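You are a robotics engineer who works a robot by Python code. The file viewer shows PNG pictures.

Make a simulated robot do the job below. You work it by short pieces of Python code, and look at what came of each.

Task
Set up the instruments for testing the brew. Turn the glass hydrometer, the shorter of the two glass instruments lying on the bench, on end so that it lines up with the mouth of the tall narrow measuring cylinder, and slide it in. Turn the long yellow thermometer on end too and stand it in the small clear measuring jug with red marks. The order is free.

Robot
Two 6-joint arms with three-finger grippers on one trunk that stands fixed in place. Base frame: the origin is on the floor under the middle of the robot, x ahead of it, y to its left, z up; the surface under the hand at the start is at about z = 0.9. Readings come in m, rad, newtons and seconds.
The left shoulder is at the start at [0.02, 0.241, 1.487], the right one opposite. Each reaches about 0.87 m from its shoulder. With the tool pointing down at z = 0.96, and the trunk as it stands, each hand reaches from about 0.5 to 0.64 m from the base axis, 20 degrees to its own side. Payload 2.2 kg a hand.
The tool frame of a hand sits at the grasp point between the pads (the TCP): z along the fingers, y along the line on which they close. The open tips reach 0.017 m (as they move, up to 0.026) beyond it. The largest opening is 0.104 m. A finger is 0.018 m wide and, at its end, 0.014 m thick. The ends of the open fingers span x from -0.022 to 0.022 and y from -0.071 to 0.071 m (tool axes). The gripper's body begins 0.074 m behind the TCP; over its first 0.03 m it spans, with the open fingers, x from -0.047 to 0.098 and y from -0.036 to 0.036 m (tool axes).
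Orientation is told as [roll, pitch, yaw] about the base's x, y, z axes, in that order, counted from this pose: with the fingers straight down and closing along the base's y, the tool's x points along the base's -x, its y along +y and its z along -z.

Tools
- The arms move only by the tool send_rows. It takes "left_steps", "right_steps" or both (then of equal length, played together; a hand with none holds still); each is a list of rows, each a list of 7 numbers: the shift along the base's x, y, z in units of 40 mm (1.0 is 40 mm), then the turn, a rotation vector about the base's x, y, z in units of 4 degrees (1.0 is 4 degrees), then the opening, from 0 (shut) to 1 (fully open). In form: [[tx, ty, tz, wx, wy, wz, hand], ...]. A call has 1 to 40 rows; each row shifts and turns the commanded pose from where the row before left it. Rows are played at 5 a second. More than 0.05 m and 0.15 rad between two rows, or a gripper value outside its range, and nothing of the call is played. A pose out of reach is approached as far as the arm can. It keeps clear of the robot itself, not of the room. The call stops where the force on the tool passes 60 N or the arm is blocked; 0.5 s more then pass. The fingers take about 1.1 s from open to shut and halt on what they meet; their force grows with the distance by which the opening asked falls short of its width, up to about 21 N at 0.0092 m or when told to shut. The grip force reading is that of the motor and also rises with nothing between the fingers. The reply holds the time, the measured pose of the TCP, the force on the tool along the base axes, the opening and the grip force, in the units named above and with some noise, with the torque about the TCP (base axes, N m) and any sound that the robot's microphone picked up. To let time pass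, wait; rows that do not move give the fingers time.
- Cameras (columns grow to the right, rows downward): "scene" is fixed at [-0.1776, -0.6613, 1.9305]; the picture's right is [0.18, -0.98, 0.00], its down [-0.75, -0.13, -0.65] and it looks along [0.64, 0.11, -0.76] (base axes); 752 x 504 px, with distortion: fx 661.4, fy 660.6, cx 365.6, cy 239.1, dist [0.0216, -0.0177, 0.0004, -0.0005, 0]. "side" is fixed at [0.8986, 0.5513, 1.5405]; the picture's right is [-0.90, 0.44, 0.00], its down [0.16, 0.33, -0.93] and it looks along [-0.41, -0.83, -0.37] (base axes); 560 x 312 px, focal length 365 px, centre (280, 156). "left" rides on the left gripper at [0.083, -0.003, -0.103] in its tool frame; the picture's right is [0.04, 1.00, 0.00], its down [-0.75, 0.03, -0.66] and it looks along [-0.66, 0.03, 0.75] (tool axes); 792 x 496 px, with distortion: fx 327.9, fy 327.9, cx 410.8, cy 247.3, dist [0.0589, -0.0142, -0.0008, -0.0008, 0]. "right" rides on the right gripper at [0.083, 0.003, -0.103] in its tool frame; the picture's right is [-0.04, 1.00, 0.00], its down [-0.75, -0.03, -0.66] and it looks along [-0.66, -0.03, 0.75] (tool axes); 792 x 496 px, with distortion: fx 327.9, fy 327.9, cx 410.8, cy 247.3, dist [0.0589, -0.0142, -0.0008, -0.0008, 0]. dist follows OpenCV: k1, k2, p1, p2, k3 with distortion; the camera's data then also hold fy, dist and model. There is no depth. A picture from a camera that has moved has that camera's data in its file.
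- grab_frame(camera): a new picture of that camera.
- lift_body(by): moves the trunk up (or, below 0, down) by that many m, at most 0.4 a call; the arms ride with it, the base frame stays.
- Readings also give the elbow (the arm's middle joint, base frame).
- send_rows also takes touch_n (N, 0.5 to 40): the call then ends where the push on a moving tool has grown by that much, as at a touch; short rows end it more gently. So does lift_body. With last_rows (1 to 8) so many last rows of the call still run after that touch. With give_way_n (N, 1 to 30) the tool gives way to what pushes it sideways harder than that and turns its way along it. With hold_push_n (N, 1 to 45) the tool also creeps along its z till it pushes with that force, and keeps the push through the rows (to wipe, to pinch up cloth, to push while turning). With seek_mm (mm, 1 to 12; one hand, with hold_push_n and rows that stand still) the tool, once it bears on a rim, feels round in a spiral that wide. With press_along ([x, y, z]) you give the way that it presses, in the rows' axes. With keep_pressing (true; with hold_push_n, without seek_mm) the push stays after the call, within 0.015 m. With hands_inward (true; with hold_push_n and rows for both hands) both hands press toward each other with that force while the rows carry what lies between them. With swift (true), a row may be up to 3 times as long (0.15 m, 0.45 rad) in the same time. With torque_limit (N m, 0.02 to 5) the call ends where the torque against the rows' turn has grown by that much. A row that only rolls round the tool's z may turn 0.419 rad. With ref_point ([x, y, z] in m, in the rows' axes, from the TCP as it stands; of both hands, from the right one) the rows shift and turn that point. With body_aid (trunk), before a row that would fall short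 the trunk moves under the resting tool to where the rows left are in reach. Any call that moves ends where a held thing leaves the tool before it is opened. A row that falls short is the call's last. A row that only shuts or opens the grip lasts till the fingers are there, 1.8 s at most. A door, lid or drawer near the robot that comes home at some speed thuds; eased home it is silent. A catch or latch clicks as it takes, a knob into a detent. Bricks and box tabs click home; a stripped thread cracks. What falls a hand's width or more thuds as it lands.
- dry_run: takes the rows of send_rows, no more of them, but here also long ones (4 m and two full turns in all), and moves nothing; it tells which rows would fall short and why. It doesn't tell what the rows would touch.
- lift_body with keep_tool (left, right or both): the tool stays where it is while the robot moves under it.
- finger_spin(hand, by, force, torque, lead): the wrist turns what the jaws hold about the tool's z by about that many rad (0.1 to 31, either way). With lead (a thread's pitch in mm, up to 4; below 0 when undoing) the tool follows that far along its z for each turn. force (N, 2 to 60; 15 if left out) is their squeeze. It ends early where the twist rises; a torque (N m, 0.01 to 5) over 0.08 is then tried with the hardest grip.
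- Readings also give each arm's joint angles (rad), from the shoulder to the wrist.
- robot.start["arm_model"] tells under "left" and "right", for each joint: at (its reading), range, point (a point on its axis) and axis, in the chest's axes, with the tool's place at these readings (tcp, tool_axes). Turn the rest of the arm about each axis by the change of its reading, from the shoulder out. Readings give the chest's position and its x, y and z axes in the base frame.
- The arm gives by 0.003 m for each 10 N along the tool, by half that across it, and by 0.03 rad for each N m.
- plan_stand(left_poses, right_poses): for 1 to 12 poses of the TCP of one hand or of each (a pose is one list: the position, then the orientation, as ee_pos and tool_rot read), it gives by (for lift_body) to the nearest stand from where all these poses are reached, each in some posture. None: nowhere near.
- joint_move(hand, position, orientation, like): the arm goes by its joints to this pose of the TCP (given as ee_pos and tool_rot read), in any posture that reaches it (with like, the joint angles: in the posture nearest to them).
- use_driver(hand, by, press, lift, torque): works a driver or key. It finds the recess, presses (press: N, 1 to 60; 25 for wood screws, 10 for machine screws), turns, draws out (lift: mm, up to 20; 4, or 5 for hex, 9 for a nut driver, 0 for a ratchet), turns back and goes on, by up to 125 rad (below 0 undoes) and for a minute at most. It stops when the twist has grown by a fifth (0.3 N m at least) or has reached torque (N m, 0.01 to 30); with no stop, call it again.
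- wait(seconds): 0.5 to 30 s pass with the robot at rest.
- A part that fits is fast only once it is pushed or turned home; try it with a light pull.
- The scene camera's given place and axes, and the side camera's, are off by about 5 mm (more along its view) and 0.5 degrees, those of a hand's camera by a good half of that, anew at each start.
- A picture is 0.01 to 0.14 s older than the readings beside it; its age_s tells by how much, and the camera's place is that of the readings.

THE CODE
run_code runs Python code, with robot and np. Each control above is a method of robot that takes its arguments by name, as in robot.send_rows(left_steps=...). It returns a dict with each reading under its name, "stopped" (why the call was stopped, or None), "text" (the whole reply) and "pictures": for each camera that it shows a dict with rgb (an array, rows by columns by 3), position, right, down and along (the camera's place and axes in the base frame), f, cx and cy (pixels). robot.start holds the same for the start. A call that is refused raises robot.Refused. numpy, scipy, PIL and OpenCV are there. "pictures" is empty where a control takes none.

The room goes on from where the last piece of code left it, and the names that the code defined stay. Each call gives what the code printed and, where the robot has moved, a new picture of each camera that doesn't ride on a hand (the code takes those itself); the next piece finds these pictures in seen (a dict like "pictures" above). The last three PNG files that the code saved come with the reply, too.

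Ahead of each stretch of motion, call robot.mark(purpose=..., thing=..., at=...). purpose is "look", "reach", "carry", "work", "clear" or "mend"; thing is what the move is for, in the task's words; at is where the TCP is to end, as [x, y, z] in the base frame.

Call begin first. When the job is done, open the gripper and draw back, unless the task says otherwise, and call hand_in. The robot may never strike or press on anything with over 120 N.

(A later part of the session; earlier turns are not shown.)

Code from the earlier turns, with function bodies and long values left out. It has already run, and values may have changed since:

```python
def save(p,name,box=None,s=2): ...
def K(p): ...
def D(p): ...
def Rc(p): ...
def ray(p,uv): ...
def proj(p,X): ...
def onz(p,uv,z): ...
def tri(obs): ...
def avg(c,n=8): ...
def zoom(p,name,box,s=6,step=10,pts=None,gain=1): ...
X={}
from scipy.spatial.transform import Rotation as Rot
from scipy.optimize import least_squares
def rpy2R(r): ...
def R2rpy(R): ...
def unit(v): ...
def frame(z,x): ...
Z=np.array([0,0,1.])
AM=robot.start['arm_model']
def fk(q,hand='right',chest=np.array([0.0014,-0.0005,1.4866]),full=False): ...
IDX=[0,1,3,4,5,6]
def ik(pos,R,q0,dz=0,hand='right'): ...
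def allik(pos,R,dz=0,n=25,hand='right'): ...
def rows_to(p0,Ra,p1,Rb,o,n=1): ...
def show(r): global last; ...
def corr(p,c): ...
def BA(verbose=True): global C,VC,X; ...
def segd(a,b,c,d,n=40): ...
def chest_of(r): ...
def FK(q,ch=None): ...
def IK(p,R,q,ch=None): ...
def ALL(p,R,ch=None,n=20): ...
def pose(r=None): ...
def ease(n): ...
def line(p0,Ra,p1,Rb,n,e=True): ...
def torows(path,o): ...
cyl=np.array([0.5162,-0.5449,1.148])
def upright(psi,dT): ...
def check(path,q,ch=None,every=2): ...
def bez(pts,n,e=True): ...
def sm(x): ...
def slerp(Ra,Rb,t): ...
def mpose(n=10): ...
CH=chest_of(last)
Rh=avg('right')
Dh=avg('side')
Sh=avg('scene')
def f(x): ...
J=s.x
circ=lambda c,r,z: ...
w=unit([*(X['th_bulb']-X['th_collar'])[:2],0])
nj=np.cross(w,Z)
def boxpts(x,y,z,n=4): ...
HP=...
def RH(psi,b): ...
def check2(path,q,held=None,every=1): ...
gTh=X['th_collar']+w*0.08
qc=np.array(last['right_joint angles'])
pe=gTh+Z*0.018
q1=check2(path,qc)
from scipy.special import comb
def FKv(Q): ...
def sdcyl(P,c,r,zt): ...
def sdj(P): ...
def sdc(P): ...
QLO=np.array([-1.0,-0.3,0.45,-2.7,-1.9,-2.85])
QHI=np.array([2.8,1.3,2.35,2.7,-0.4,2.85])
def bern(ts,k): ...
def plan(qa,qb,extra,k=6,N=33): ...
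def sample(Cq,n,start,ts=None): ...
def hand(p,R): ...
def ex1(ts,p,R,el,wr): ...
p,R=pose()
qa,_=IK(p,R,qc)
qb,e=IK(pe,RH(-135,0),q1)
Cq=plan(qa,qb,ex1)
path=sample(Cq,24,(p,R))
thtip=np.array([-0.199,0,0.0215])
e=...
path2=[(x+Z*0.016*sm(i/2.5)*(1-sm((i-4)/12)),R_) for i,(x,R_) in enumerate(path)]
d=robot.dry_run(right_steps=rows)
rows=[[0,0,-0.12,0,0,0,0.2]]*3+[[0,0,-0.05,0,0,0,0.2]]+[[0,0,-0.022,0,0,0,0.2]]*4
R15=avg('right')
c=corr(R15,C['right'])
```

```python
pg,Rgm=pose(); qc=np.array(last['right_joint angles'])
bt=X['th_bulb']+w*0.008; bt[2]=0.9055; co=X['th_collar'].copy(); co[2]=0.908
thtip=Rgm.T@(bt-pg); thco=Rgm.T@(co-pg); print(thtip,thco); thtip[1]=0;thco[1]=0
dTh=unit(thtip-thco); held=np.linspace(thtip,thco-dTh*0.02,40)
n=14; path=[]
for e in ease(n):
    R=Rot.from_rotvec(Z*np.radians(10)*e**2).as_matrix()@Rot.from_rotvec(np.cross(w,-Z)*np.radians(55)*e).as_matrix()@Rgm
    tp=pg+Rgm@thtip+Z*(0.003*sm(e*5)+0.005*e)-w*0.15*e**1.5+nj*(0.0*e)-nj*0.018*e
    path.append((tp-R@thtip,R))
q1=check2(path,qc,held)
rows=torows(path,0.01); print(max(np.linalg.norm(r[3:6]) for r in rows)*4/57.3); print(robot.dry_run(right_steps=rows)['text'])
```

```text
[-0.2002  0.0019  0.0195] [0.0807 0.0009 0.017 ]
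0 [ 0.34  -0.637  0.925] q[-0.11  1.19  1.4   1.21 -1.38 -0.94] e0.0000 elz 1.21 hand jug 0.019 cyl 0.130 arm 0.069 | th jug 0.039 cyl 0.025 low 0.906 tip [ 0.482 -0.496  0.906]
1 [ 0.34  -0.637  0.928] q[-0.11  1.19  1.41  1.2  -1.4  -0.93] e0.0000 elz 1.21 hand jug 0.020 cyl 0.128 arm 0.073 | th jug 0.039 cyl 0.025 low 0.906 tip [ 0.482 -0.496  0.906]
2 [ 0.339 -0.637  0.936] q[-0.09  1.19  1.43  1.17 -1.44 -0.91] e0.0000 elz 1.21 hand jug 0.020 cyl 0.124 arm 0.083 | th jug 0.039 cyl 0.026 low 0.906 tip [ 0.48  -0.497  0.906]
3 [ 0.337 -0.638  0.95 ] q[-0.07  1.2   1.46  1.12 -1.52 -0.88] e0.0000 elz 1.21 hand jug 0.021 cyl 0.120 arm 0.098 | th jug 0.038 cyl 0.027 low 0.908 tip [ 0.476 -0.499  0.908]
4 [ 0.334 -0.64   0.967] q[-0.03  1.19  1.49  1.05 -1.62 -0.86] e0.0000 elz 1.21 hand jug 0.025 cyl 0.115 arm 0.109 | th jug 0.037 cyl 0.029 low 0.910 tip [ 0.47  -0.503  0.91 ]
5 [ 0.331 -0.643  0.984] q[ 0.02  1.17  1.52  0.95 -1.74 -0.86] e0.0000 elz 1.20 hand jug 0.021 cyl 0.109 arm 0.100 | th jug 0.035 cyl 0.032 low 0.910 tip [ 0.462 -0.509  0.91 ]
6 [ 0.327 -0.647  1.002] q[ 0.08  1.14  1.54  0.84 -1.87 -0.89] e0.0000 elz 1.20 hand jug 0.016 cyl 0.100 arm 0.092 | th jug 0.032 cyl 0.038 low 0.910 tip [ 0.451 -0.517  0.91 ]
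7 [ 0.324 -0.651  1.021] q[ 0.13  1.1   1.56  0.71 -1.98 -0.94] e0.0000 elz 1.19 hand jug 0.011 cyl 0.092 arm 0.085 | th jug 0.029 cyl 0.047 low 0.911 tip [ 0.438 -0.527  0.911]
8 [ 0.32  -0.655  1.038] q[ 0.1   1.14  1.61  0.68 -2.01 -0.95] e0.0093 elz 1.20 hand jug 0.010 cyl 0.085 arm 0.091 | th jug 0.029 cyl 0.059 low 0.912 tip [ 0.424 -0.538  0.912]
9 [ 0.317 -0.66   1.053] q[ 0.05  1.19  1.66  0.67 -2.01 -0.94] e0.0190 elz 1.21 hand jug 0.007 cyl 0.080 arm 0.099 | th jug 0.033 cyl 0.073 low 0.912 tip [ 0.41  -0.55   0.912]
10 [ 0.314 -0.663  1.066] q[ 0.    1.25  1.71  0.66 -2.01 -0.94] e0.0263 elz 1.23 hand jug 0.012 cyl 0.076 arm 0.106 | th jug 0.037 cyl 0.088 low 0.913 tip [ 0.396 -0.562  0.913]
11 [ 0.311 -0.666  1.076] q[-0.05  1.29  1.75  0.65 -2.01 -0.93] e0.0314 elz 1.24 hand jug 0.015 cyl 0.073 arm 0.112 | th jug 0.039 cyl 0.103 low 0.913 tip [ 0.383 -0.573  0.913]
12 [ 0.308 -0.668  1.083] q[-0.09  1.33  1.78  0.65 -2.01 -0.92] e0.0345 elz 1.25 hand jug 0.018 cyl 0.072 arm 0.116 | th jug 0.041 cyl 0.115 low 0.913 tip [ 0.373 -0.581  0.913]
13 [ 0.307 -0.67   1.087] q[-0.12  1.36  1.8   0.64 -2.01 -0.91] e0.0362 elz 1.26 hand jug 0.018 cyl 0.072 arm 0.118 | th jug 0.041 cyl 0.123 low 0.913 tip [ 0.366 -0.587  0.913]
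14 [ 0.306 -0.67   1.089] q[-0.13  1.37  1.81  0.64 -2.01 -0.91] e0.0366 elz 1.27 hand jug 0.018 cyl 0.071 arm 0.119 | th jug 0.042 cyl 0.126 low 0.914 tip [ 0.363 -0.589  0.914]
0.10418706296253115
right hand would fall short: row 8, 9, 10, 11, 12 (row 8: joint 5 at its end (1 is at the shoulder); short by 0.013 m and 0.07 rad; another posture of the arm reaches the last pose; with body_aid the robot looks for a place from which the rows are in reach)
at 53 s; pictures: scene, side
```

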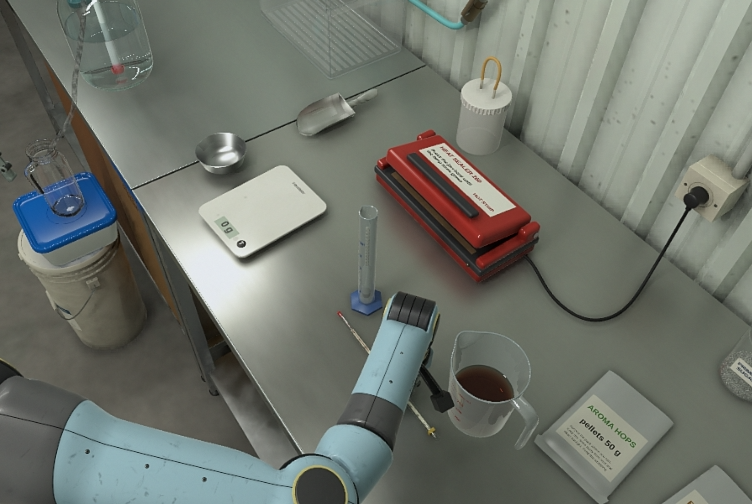

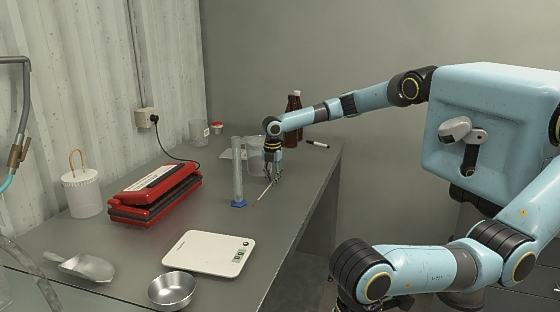

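```python
QHI[1]=1.3; QLO[4]=-1.93
def ex2(ts,p,R,el,wr):
    H=hand(p,R); T=p[:,None]+np.einsum('nij,mj->nmi',R,held); tilt=np.degrees(np.arcsin(R[:,2,0]))
    A=el[:,None]+(wr-el)[:,None]*np.linspace(0,1,12)[None,:,None]
    return np.r_[np.maximum(0,0.05-sdc(H).min(1))*3,np.maximum(0,np.minimum(0.032,0.018+0.1*ts)-sdj(H).min(1))*4,
      np.maximum(0,np.minimum(np.minimum(0.04,0.028+0.1*ts),0.018+0.15*(1-ts))-sdj(T).min(1))*4,np.maximum(0,np.minimum(0.05,0.022+0.2*ts)-sdc(T).min(1))*4,
      np.maximum(0,0.906+np.minimum(0.008,ts*0.1)-T[:,:,2].min(1))*6,np.maximum(0,T[:,0,2]-0.917)*np.clip((55-tilt)/15,0,1)*3,
      np.maximum(0,0.09-np.minimum(sdj(A),sdc(A)).min(1))*3,np.maximum(0,0.74-(T[:,0,0]-T[:,0,1]))*2]
qa,_=IK(pg,Rgm,qc)
Rtop=RH(-105,84); ptop=np.array([*J[:2],1.065])-Rtop@thtip
qb,e=IK(ptop,Rtop,np.array([0.3,1.1,0,1.6,-0.4,-1.9,-1.8])); print(qb,e)
Cq=plan(qa,qb,ex2,k=8,N=49); path=sample(Cq,30,(pg,Rgm)); check2(path,qa,held)
print([int(np.degrees(np.arcsin(R[2,0]))) for _,R in path])
rows=torows(path,0.01); print(np.abs(rows).max(0),max(np.linalg.norm(r[3:6]) for r in rows)*4/57.3); print(robot.dry_run(right_steps=rows)['text'])
```

```text
[ 0.2447  1.1807  0.      1.6553 -0.3552 -1.9283 -1.8123] 1.2147015164201645e-09
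0 [ 0.34  -0.637  0.925] q[-0.11  1.19  1.4   1.21 -1.38 -0.94] e0.0000 elz 1.21 hand jug 0.019 cyl 0.130 arm 0.069 | th jug 0.039 cyl 0.025 low 0.906 tip [ 0.482 -0.496  0.906]
1 [ 0.34  -0.637  0.926] q[-0.11  1.19  1.41  1.21 -1.38 -0.94] e0.0000 elz 1.21 hand jug 0.019 cyl 0.129 arm 0.071 | th jug 0.039 cyl 0.026 low 0.906 tip [ 0.482 -0.496  0.906]
2 [ 0.339 -0.636  0.931] q[-0.11  1.2   1.42  1.21 -1.4  -0.92] e0.0000 elz 1.21 hand jug 0.020 cyl 0.127 arm 0.076 | th jug 0.040 cyl 0.027 low 0.908 tip [ 0.481 -0.494  0.908]
3 [ 0.338 -0.634  0.937] q[-0.11  1.21  1.44  1.19 -1.42 -0.9 ] e0.0000 elz 1.21 hand jug 0.021 cyl 0.125 arm 0.084 | th jug 0.040 cyl 0.030 low 0.910 tip [ 0.479 -0.493  0.91 ]
4 [ 0.337 -0.632  0.946] q[-0.11  1.22  1.47  1.17 -1.46 -0.88] e0.0000 elz 1.22 hand jug 0.023 cyl 0.122 arm 0.095 | th jug 0.041 cyl 0.034 low 0.912 tip [ 0.476 -0.49   0.912]
5 [ 0.335 -0.63   0.957] q[-0.11  1.23  1.51  1.14 -1.5  -0.85] e0.0000 elz 1.22 hand jug 0.029 cyl 0.118 arm 0.109 | th jug 0.042 cyl 0.039 low 0.913 tip [ 0.471 -0.488  0.913]
6 [ 0.333 -0.627  0.969] q[-0.1   1.24  1.56  1.1  -1.56 -0.82] e0.0000 elz 1.22 hand jug 0.038 cyl 0.113 arm 0.111 | th jug 0.043 cyl 0.045 low 0.915 tip [ 0.466 -0.486  0.915]
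7 [ 0.331 -0.624  0.982] q[-0.09  1.25  1.62  1.05 -1.63 -0.79] e0.0000 elz 1.23 hand jug 0.040 cyl 0.109 arm 0.105 | th jug 0.044 cyl 0.050 low 0.916 tip [ 0.46  -0.484  0.916]
8 [ 0.329 -0.621  0.997] q[-0.08  1.25  1.68  0.98 -1.7  -0.76] e0.0000 elz 1.23 hand jug 0.042 cyl 0.104 arm 0.103 | th jug 0.044 cyl 0.055 low 0.916 tip [ 0.452 -0.484  0.916]
9 [ 0.327 -0.62   1.011] q[-0.07  1.25  1.74  0.89 -1.77 -0.76] e0.0000 elz 1.23 hand jug 0.044 cyl 0.103 arm 0.104 | th jug 0.042 cyl 0.060 low 0.916 tip [ 0.443 -0.487  0.916]
10 [ 0.325 -0.622  1.025] q[-0.07  1.24  1.8   0.8  -1.83 -0.77] e0.0000 elz 1.22 hand jug 0.043 cyl 0.104 arm 0.109 | th jug 0.040 cyl 0.065 low 0.915 tip [ 0.433 -0.492  0.915]
11 [ 0.325 -0.625  1.039] q[-0.08  1.24  1.85  0.69 -1.87 -0.81] e0.0000 elz 1.22 hand jug 0.038 cyl 0.108 arm 0.115 | th jug 0.042 cyl 0.070 low 0.914 tip [ 0.423 -0.501  0.914]
12 [ 0.326 -0.631  1.053] q[-0.08  1.23  1.89  0.58 -1.9  -0.87] e0.0000 elz 1.22 hand jug 0.032 cyl 0.112 arm 0.121 | th jug 0.045 cyl 0.075 low 0.914 tip [ 0.412 -0.514  0.914]
13 [ 0.328 -0.639  1.067] q[-0.09  1.23  1.92  0.47 -1.92 -0.94] e0.0000 elz 1.22 hand jug 0.034 cyl 0.114 arm 0.126 | th jug 0.048 cyl 0.081 low 0.915 tip [ 0.403 -0.53   0.915]
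14 [ 0.332 -0.649  1.082] q[-0.1   1.23  1.94  0.37 -1.93 -1.01] e0.0000 elz 1.22 hand jug 0.039 cyl 0.115 arm 0.129 | th jug 0.049 cyl 0.087 low 0.919 tip [ 0.397 -0.55   0.919]
15 [ 0.337 -0.659  1.098] q[-0.09  1.23  1.94  0.28 -1.93 -1.08] e0.0000 elz 1.22 hand jug 0.040 cyl 0.113 arm 0.129 | th jug 0.048 cyl 0.092 low 0.927 tip [ 0.396 -0.571  0.927]
16 [ 0.343 -0.671  1.116] q[-0.07  1.23  1.92  0.21 -1.93 -1.14] e0.0000 elz 1.22 hand jug 0.044 cyl 0.111 arm 0.128 | th jug 0.047 cyl 0.099 low 0.939 tip [ 0.398 -0.592  0.939]
17 [ 0.35  -0.682  1.136] q[-0.03  1.24  1.9   0.16 -1.93 -1.2 ] e0.0000 elz 1.22 hand jug 0.056 cyl 0.109 arm 0.126 | th jug 0.044 cyl 0.109 low 0.956 tip [ 0.405 -0.613  0.956]
18 [ 0.356 -0.692  1.157] q[ 0.02  1.24  1.88  0.11 -1.93 -1.24] e0.0000 elz 1.22 hand jug 0.075 cyl 0.109 arm 0.127 | th jug 0.041 cyl 0.118 low 0.975 tip [ 0.414 -0.631  0.975]
19 [ 0.361 -0.702  1.179] q[ 0.07  1.23  1.86  0.07 -1.93 -1.29] e0.0000 elz 1.23 hand jug 0.097 cyl 0.110 arm 0.130 | th jug 0.040 cyl 0.123 low 0.995 tip [ 0.422 -0.648  0.995]
20 [ 0.365 -0.712  1.199] q[ 0.12  1.23  1.83  0.03 -1.93 -1.33] e0.0000 elz 1.23 hand jug 0.119 cyl 0.116 arm 0.135 | th jug 0.041 cyl 0.131 low 1.015 tip [ 0.429 -0.663  1.015]
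21 [ 0.367 -0.721  1.219] q[ 0.18  1.22  1.8  -0.01 -1.93 -1.38] e0.0000 elz 1.23 hand jug 0.140 cyl 0.124 arm 0.142 | th jug 0.043 cyl 0.142 low 1.033 tip [ 0.433 -0.678  1.033]
22 [ 0.367 -0.729  1.235] q[ 0.22  1.21  1.78 -0.06 -1.93 -1.43] e0.0000 elz 1.23 hand jug 0.157 cyl 0.134 arm 0.147 | th jug 0.043 cyl 0.154 low 1.048 tip [ 0.433 -0.693  1.048]
23 [ 0.365 -0.737  1.248] q[ 0.25  1.2   1.75 -0.12 -1.93 -1.48] e0.0000 elz 1.22 hand jug 0.171 cyl 0.143 arm 0.150 | th jug 0.039 cyl 0.169 low 1.060 tip [ 0.43  -0.708  1.06 ]
24 [ 0.362 -0.744  1.257] q[ 0.28  1.19  1.73 -0.17 -1.93 -1.53] e0.0000 elz 1.22 hand jug 0.181 cyl 0.150 arm 0.151 | th jug 0.033 cyl 0.185 low 1.067 tip [ 0.422 -0.722  1.067]
25 [ 0.357 -0.75   1.263] q[ 0.29  1.18  1.71 -0.22 -1.93 -1.59] e0.0000 elz 1.22 hand jug 0.188 cyl 0.156 arm 0.149 | th jug 0.028 cyl 0.201 low 1.070 tip [ 0.41  -0.734  1.07 ]
26 [ 0.352 -0.755  1.266] q[ 0.29  1.18  1.69 -0.26 -1.93 -1.64] e0.0000 elz 1.22 hand jug 0.188 cyl 0.155 arm 0.145 | th jug 0.025 cyl 0.218 low 1.069 tip [ 0.394 -0.745  1.069]
27 [ 0.347 -0.76   1.267] q[ 0.28  1.18  1.67 -0.3  -1.93 -1.7 ] e0.0000 elz 1.22 hand jug 0.185 cyl 0.148 arm 0.140 | th jug 0.032 cyl 0.235 low 1.068 tip [ 0.376 -0.753  1.068]
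28 [ 0.343 -0.763  1.267] q[ 0.26  1.18  1.66 -0.33 -1.93 -1.76] e0.0000 elz 1.22 hand jug 0.183 cyl 0.141 arm 0.136 | th jug 0.046 cyl 0.250 low 1.066 tip [ 0.358 -0.759  1.066]
29 [ 0.34  -0.764  1.266] q[ 0.25  1.18  1.66 -0.35 -1.93 -1.8 ] e0.0000 elz 1.22 hand jug 0.182 cyl 0.135 arm 0.132 | th jug 0.058 cyl 0.261 low 1.065 tip [ 0.345 -0.762  1.065]
30 [ 0.339 -0.765  1.266] q[ 0.24  1.18  1.66 -0.36 -1.93 -1.81] e0.0000 elz 1.22 hand jug 0.180 cyl 0.133 arm 0.131 | th jug 0.063 cyl 0.265 low 1.065 tip [ 0.34  -0.763  1.065]
[0, 0, 0, 2, 4, 6, 10, 13, 18, 22, 27, 32, 38, 43, 48, 53, 56, 58, 60, 61, 62, 63, 64, 65, 68, 70, 74, 78, 81, 83, 84]
[0.1598 0.2793 0.5352 1.4078 0.9818 0.9662 0.01  ] 0.12166768871936041
every row is in reach
at 53 s; pictures: scene, side
```

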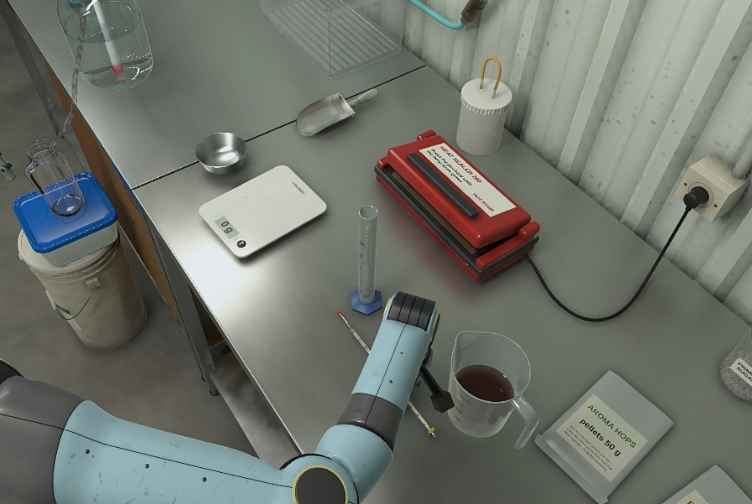

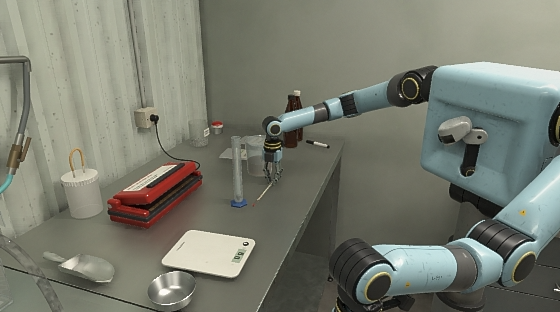

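```python
Rend=RH(-105,68); pend=np.array([*J[:2],0.905])-Rend@thtip
robot.mark(purpose='carry',thing='long yellow thermometer',at=pend.tolist())
pa=sample(Cq,13,(pg,Rgm),ease(13)*0.43)
rows=torows(pa,0.01); print(max(np.linalg.norm(r[3:6]) for r in rows)*4/57.3)
show(robot.send_rows(right_steps=rows))
def tv():
    global Rh,Dh,Sh
    p,R=pose(); Rh=avg('right');Dh=avg('side');Sh=avg('scene')
    hp=np.array([p+R@thtip,p+R@thco,p+R@(thtip-0.049*dTh)]+circ(J,J[3],J[2]))
    zoom(Rh,'a.png',(260,0,580,410),3,20,proj(corr(Rh,C['right']),hp),1.0)
    zoom(Dh,'b.png',(205,60,325,220),7,10,proj(corr(Dh,C['side']),hp))
    zoom(Sh,'c.png',(310,230,590,470),4,20,proj(corr(Sh,C['scene']),hp))
tv()
```

```text
0.12336120039496062
{'stopped': None, 't': 55.8, 'right_ee_pos': [0.3291, -0.6444, 1.0767], 'right_tool_rot': [-0.313, 0.817, 1.023], 'right_wrist_force': [-0.4, 0.0, -0.6], 'right_moment': [0.03, 0.02, 0.01], 'right_opening': 0.0118, 'right_finger_force': 20.5, 'right_joint angles': [-0.096, 1.23, 0.0, 1.937, 0.407, -1.934, -0.981], 'right_elbow': [0.0409, -0.5656, 1.2207], 'chest position': [0.0043, 0.0005, 1.3369]}
{"right joints allow a turn about the tool's z of": [4.014, -1.92]}
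at 56 s; pictures: scene, side, a.png, b.png, c.png
```

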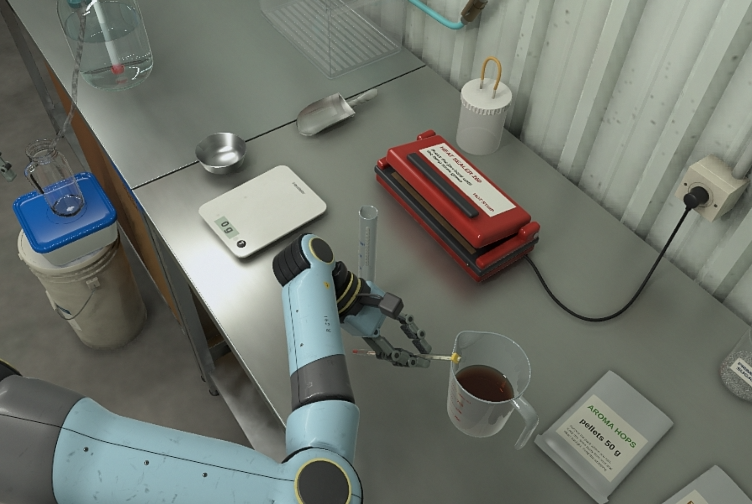

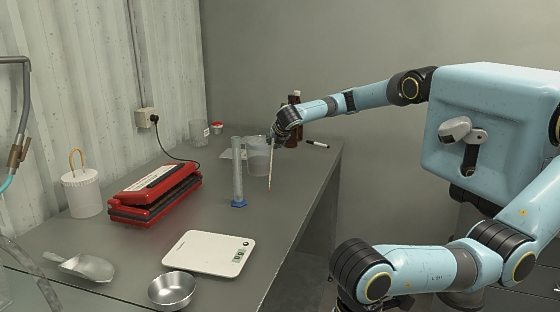

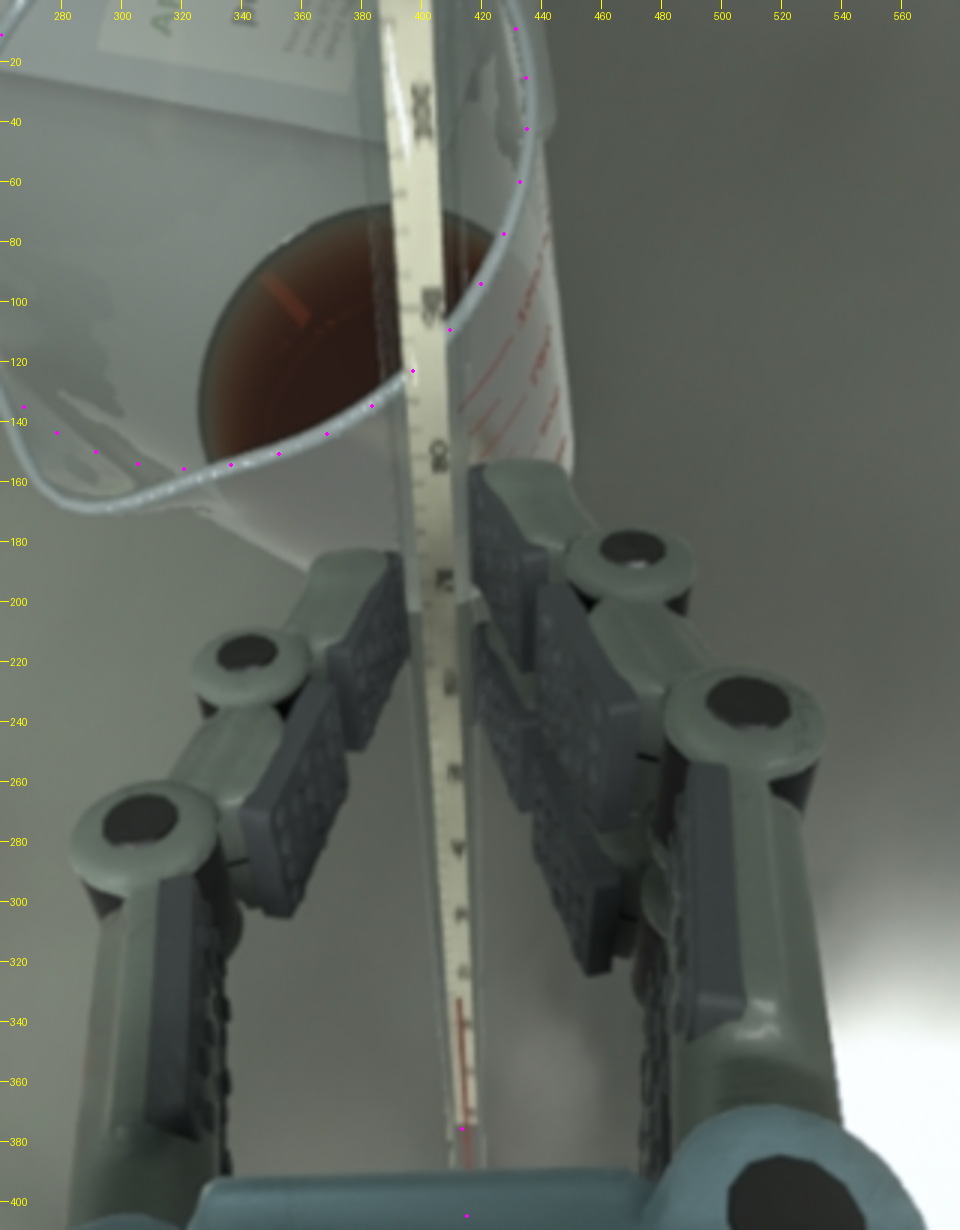

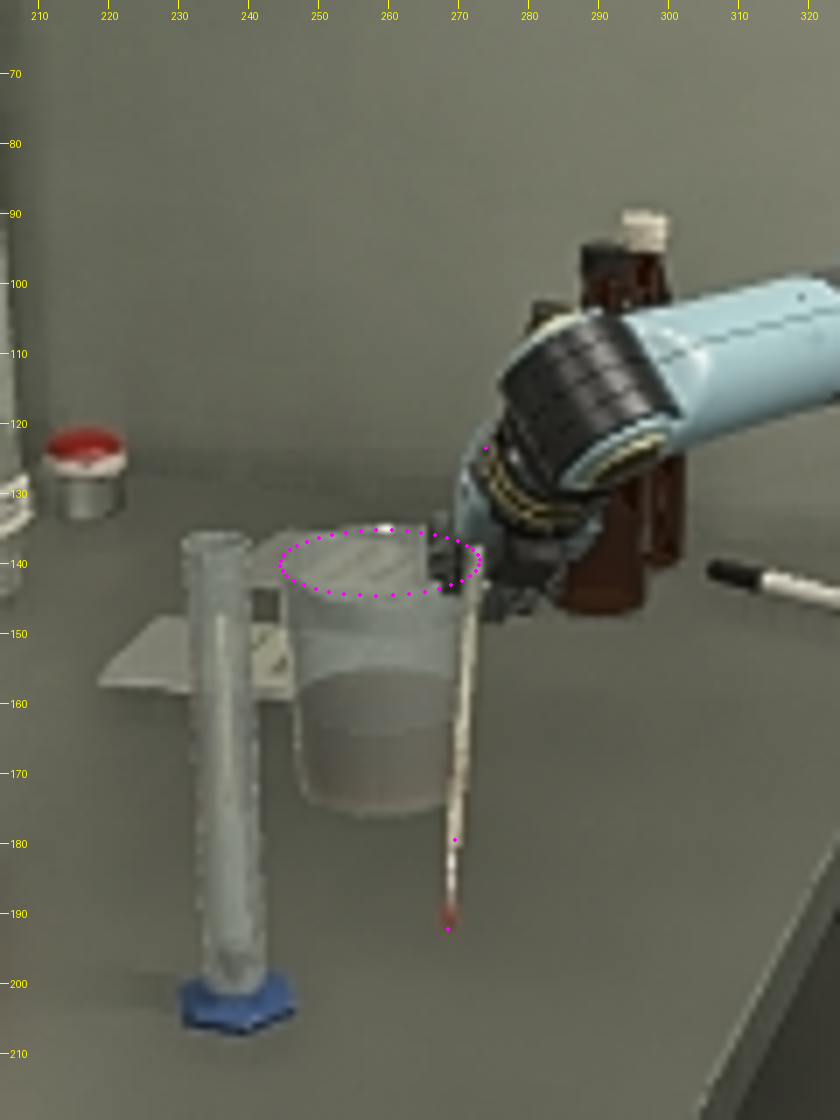

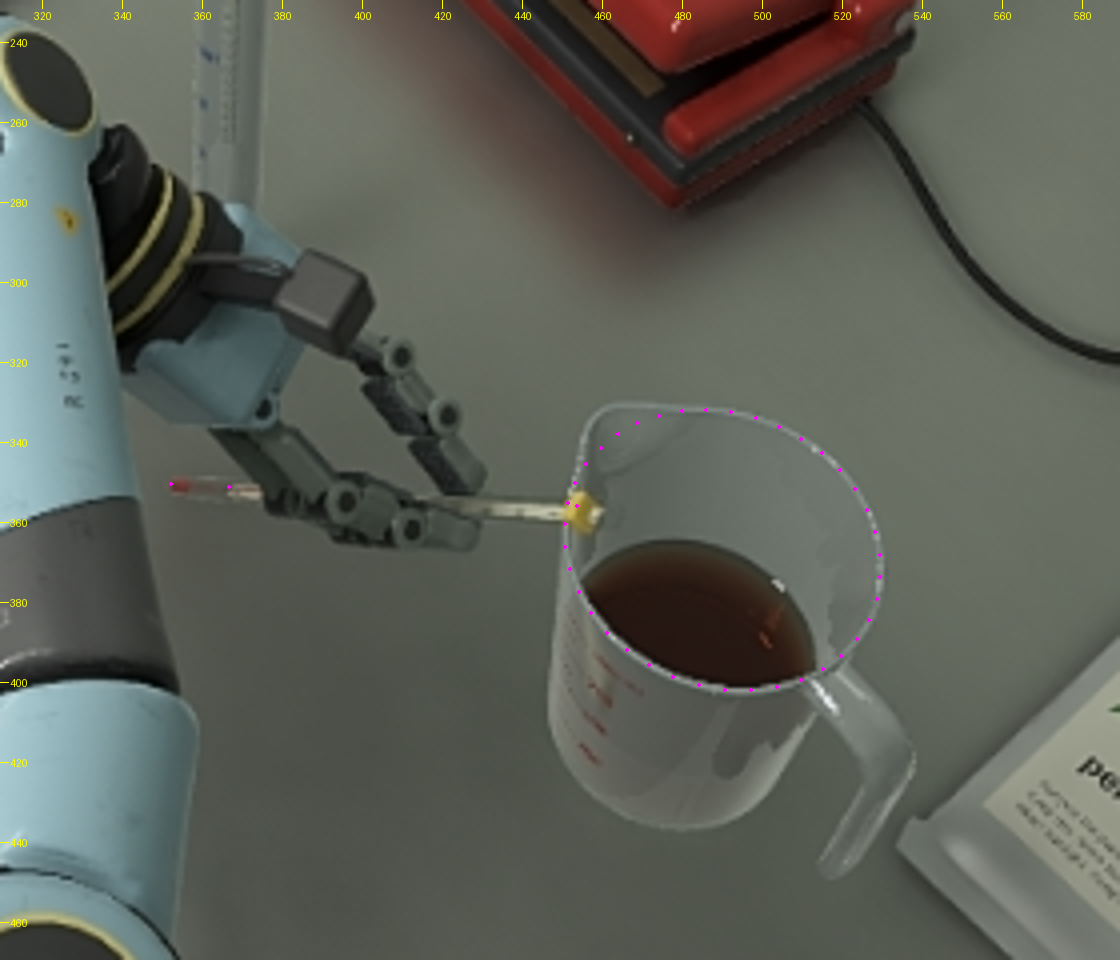

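```python
p,R=pose()
ts=0.43+0.57*ease(18); pb=sample(Cq,18,(p,R),ts)
psi=-105; h=np.array([np.cos(np.radians(psi)),np.sin(np.radians(psi)),0])
tipE=np.array([*J[:2],0.904])-0.005*h
t_top=pb[-1][0]+pb[-1][1]@thtip; Rm=RH(psi,69.5); tm=tipE+Z*0.008
pc=[]
for e in ease(13)[1:]:
    R_=slerp(pb[-1][1],Rm,e**2); pc.append((t_top+(tm-t_top)*e-R_@thtip,R_))
path=pb[:-1]+pc
check2(path,np.array(last['right_joint angles']),held,every=2)
rows=torows(path,0.01); print(len(rows),np.abs(rows).max(0),max(np.linalg.norm(r[3:6]) for r in rows)*4/57.3); d=robot.dry_run(right_steps=rows); print(d['text'])
if 'short' not in d['text']:
    show(robot.send_rows(right_steps=rows)); tv(); p,R=pose(); print(p+R@thtip)
```

```text
0 [ 0.329 -0.644  1.077] q[-0.1   1.23  1.93  0.41 -1.93 -0.98] e0.0000 elz 1.22 hand jug 0.038 cyl 0.115 arm 0.129 | th jug 0.050 cyl 0.085 low 0.918 tip [ 0.399 -0.542  0.918]
2 [ 0.332 -0.649  1.081] q[-0.1   1.23  1.94  0.37 -1.93 -1.01] e0.0000 elz 1.22 hand jug 0.039 cyl 0.115 arm 0.129 | th jug 0.049 cyl 0.086 low 0.919 tip [ 0.397 -0.55   0.919]
4 [ 0.337 -0.66   1.099] q[-0.09  1.23  1.94  0.28 -1.93 -1.09] e0.0000 elz 1.22 hand jug 0.040 cyl 0.113 arm 0.129 | th jug 0.048 cyl 0.093 low 0.927 tip [ 0.396 -0.572  0.927]
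6 [ 0.347 -0.677  1.127] q[-0.05  1.24  1.91  0.18 -1.93 -1.17] e0.0000 elz 1.22 hand jug 0.049 cyl 0.110 arm 0.127 | th jug 0.045 cyl 0.105 low 0.948 tip [ 0.402 -0.604  0.948]
8 [ 0.358 -0.697  1.166] q[ 0.04  1.23  1.87  0.09 -1.93 -1.26] e0.0000 elz 1.22 hand jug 0.084 cyl 0.109 arm 0.128 | th jug 0.040 cyl 0.120 low 0.983 tip [ 0.417 -0.638  0.983]
10 [ 0.366 -0.716  1.209] q[ 0.15  1.23  1.82  0.01 -1.93 -1.36] e0.0000 elz 1.23 hand jug 0.130 cyl 0.120 arm 0.138 | th jug 0.042 cyl 0.136 low 1.024 tip [ 0.431 -0.671  1.024]
12 [ 0.366 -0.735  1.245] q[ 0.25  1.21  1.76 -0.1  -1.93 -1.47] e0.0000 elz 1.22 hand jug 0.167 cyl 0.141 arm 0.150 | th jug 0.040 cyl 0.165 low 1.057 tip [ 0.431 -0.704  1.057]
14 [ 0.357 -0.751  1.263] q[ 0.29  1.18  1.7  -0.22 -1.93 -1.59] e0.0000 elz 1.22 hand jug 0.189 cyl 0.156 arm 0.149 | th jug 0.027 cyl 0.203 low 1.070 tip [ 0.409 -0.735  1.07 ]
16 [ 0.345 -0.761  1.267] q[ 0.27  1.18  1.67 -0.32 -1.93 -1.73] e0.0000 elz 1.22 hand jug 0.184 cyl 0.144 arm 0.138 | th jug 0.039 cyl 0.243 low 1.067 tip [ 0.366 -0.756  1.067]
18 [ 0.339 -0.765  1.264] q[ 0.24  1.18  1.65 -0.36 -1.93 -1.81] e0.0000 elz 1.22 hand jug 0.178 cyl 0.131 arm 0.129 | th jug 0.062 cyl 0.265 low 1.062 tip [ 0.34  -0.763  1.062]
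20 [ 0.339 -0.765  1.245] q[ 0.21  1.16  1.64 -0.36 -1.92 -1.78] e0.0000 elz 1.21 hand jug 0.160 cyl 0.116 arm 0.116 | th jug 0.059 cyl 0.264 low 1.044 tip [ 0.34  -0.763  1.044]
22 [ 0.338 -0.769  1.216] q[ 0.18  1.13  1.62 -0.35 -1.89 -1.72] e0.0000 elz 1.20 hand jug 0.132 cyl 0.097 arm 0.100 | th jug 0.056 cyl 0.264 low 1.015 tip [ 0.34  -0.762  1.015]
24 [ 0.336 -0.778  1.18 ] q[ 0.14  1.12  1.57 -0.3  -1.85 -1.65] e0.0000 elz 1.19 hand jug 0.100 cyl 0.083 arm 0.089 | th jug 0.050 cyl 0.256 low 0.980 tip [ 0.34  -0.761  0.98 ]
26 [ 0.332 -0.791  1.145] q[ 0.12  1.11  1.51 -0.22 -1.79 -1.59] e0.0000 elz 1.19 hand jug 0.072 cyl 0.080 arm 0.088 | th jug 0.037 cyl 0.247 low 0.947 tip [ 0.341 -0.76   0.947]
28 [ 0.329 -0.803  1.118] q[ 0.11  1.11  1.45 -0.14 -1.73 -1.56] e0.0000 elz 1.19 hand jug 0.043 cyl 0.084 arm 0.094 | th jug 0.023 cyl 0.243 low 0.922 tip [ 0.341 -0.759  0.922]
30 [ 0.327 -0.809  1.106] q[ 0.1   1.11  1.42 -0.11 -1.7  -1.55] e0.0000 elz 1.19 hand jug 0.031 cyl 0.088 arm 0.098 | th jug 0.015 cyl 0.243 low 0.912 tip [ 0.341 -0.759  0.912]
30 [0.1565 0.2491 0.5407 0.6797 1.2211 0.378  0.01  ] 0.08866605441177845
every row is in reach
{'stopped': None, 't': 62.0, 'right_ee_pos': [0.3276, -0.8089, 1.1054], 'right_tool_rot': [0.014, 1.208, 1.32], 'right_wrist_force': [0.5, -0.9, -0.7], 'right_moment': [-0.02, 0.0, 0.0], 'right_opening': 0.0118, 'right_finger_force': 20.6, 'right_joint angles': [0.099, 1.112, 0.0, 1.424, -0.103, -1.702, -1.548], 'right_elbow': [0.065, -0.5478, 1.1882], 'chest position': [0.0045, 0.0004, 1.337]}
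{"right joints allow a turn about the tool's z of": [4.538, -1.396]}
[ 0.3404 -0.7576  0.9113]
at 62 s; pictures: scene, side, a.png, b.png, c.png
```

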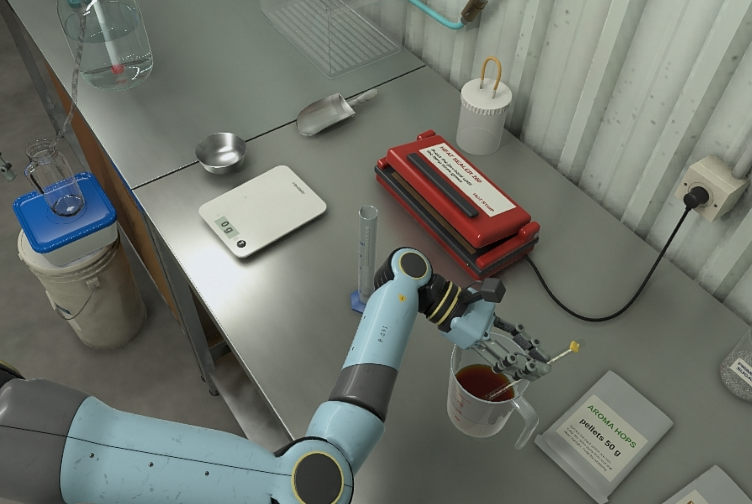

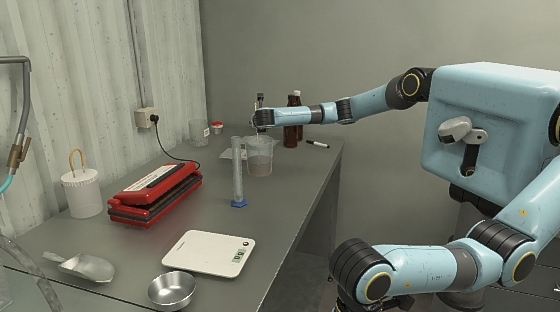

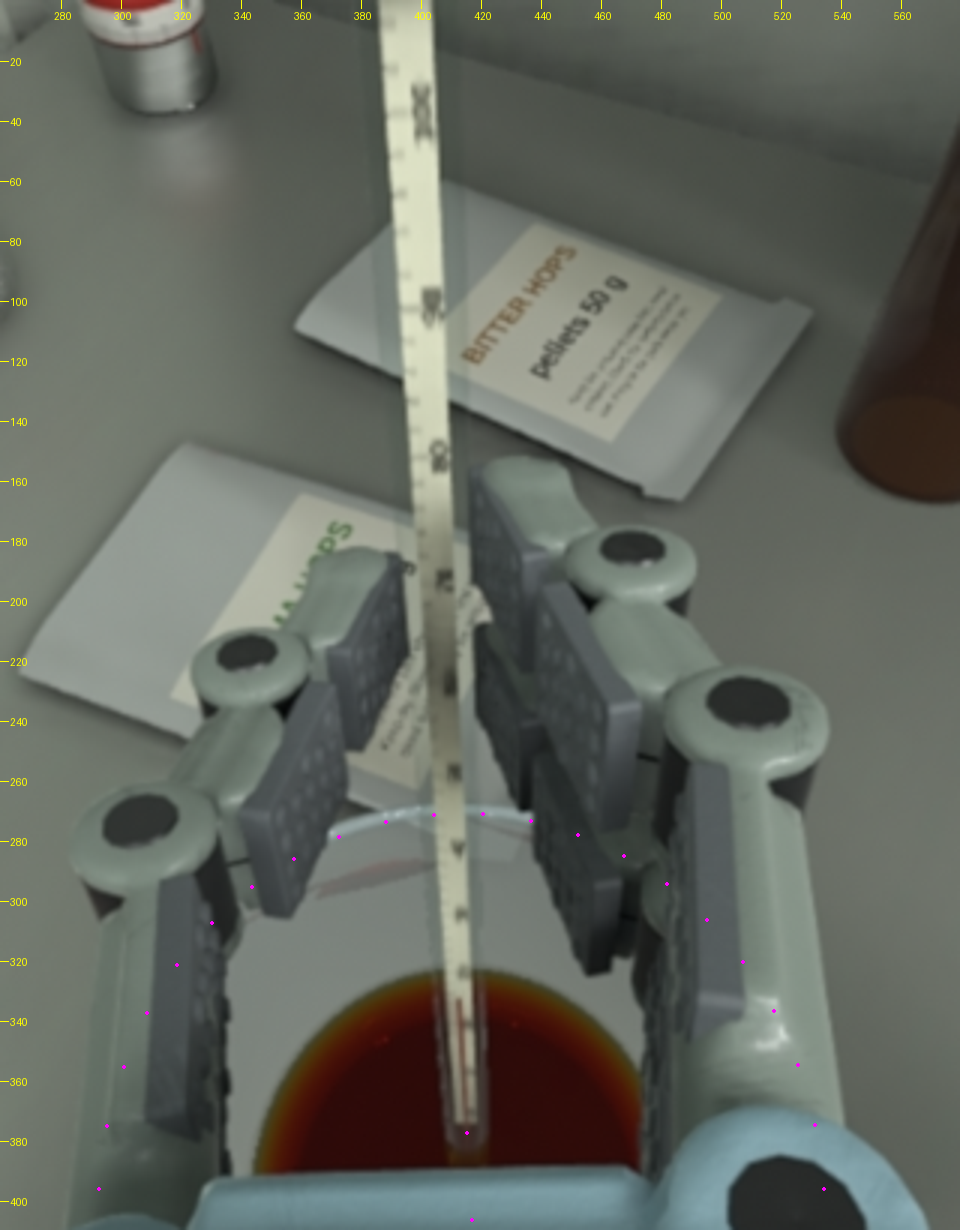

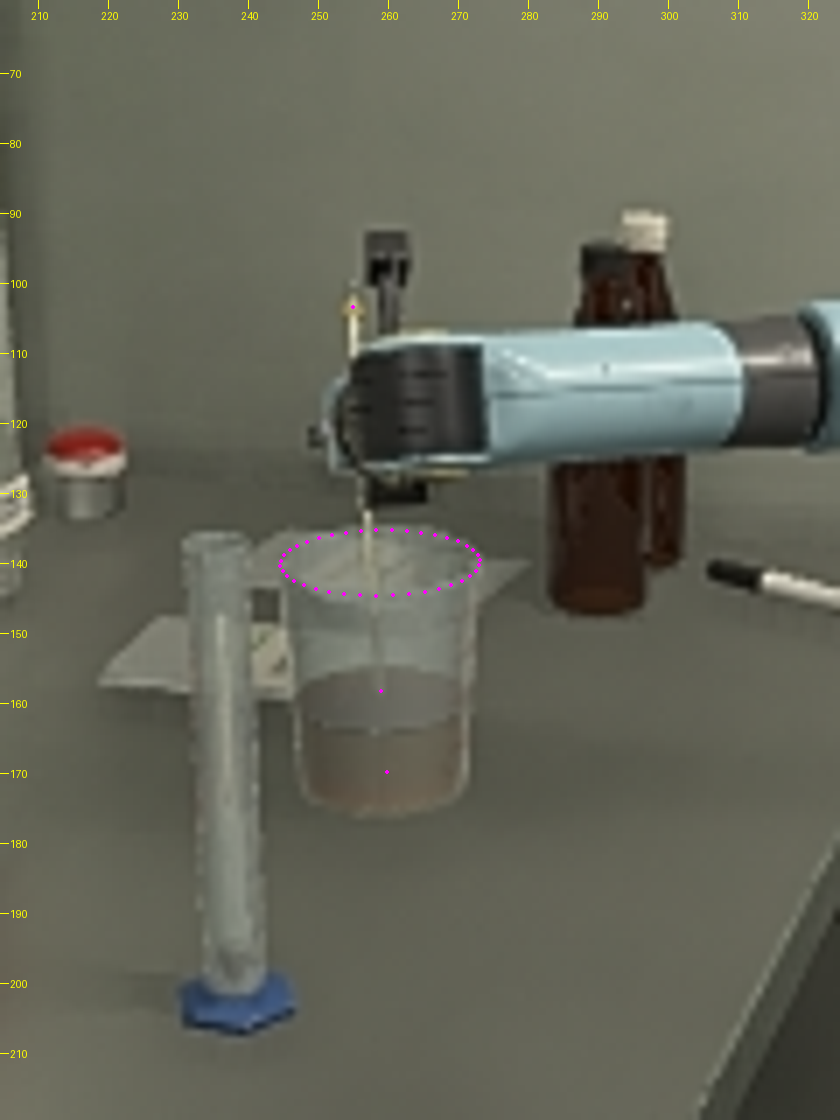

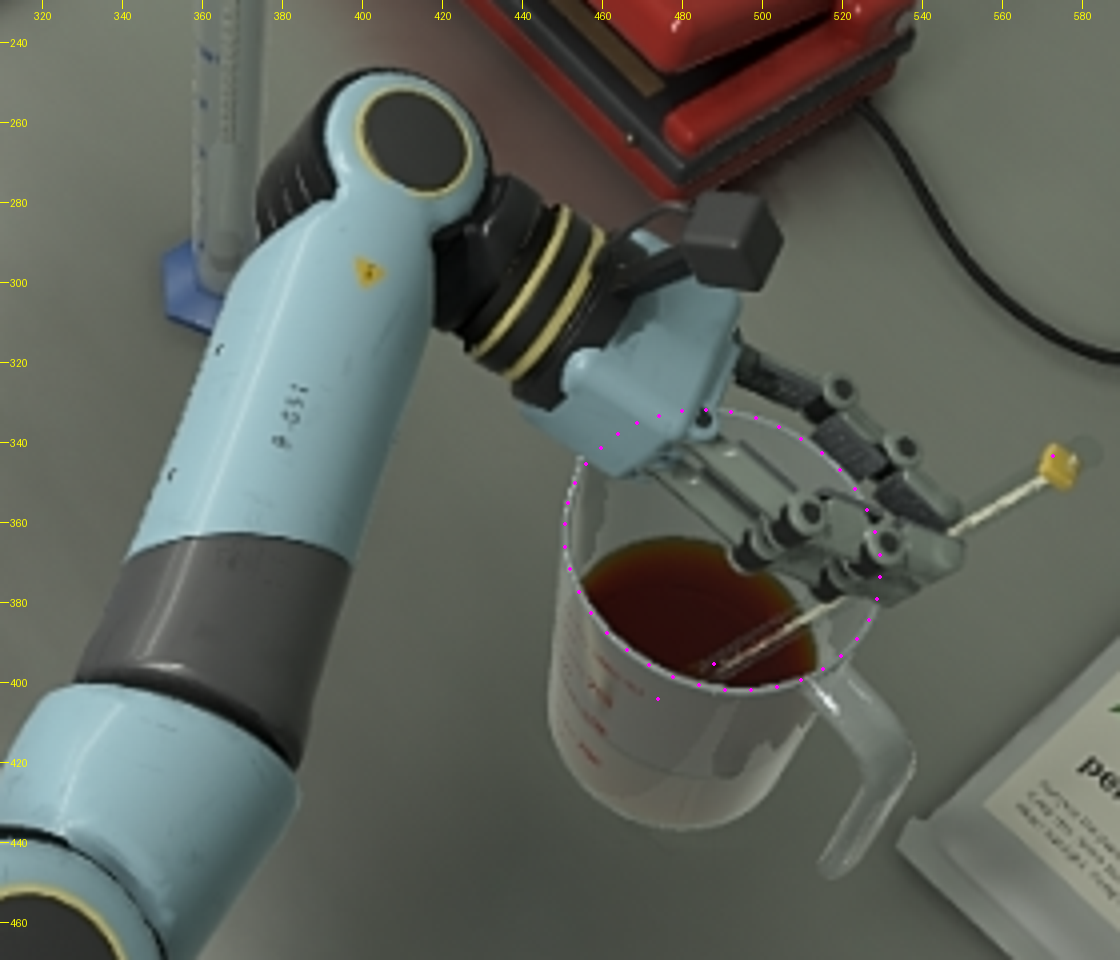

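```python
show(robot.send_rows(right_steps=[[0,0,-0.04,0,0,0,0.01]]*2+[[0,0,-0.022,0,0,0,0.01]]*9,touch_n=2)); tv(); p,R=pose(); print(p+R@thtip)
```

```text
{'stopped': "stopped in row 7 (right hand): the force on the tool changed by as much as was asked; the commanded pose now lies on the row's line, as far along as the tool got", 't': 63.9, 'right_ee_pos': [0.3258, -0.8083, 1.0987], 'right_tool_rot': [0.014, 1.209, 1.324], 'right_wrist_force': [-0.1, -0.2, 2.2], 'right_moment': [0.01, 0.03, 0.0], 'right_opening': 0.0118, 'right_finger_force': 20.6, 'right_joint angles': [0.103, 1.096, 0.0, 1.414, -0.12, -1.693, -1.548], 'right_elbow': [0.0683, -0.5443, 1.1845], 'chest position': [0.0043, 0.0006, 1.337]}
{"right joints allow a turn about the tool's z of": [4.538, -1.396], 'stopped in row 7 (right hand)': "the force on the tool changed by as much as was asked; the commanded pose now lies on the row's line, as far along as the tool got"}
[ 0.3384 -0.7572  0.9045]
at 64 s; pictures: scene, side, a.png, b.png, c.png
```

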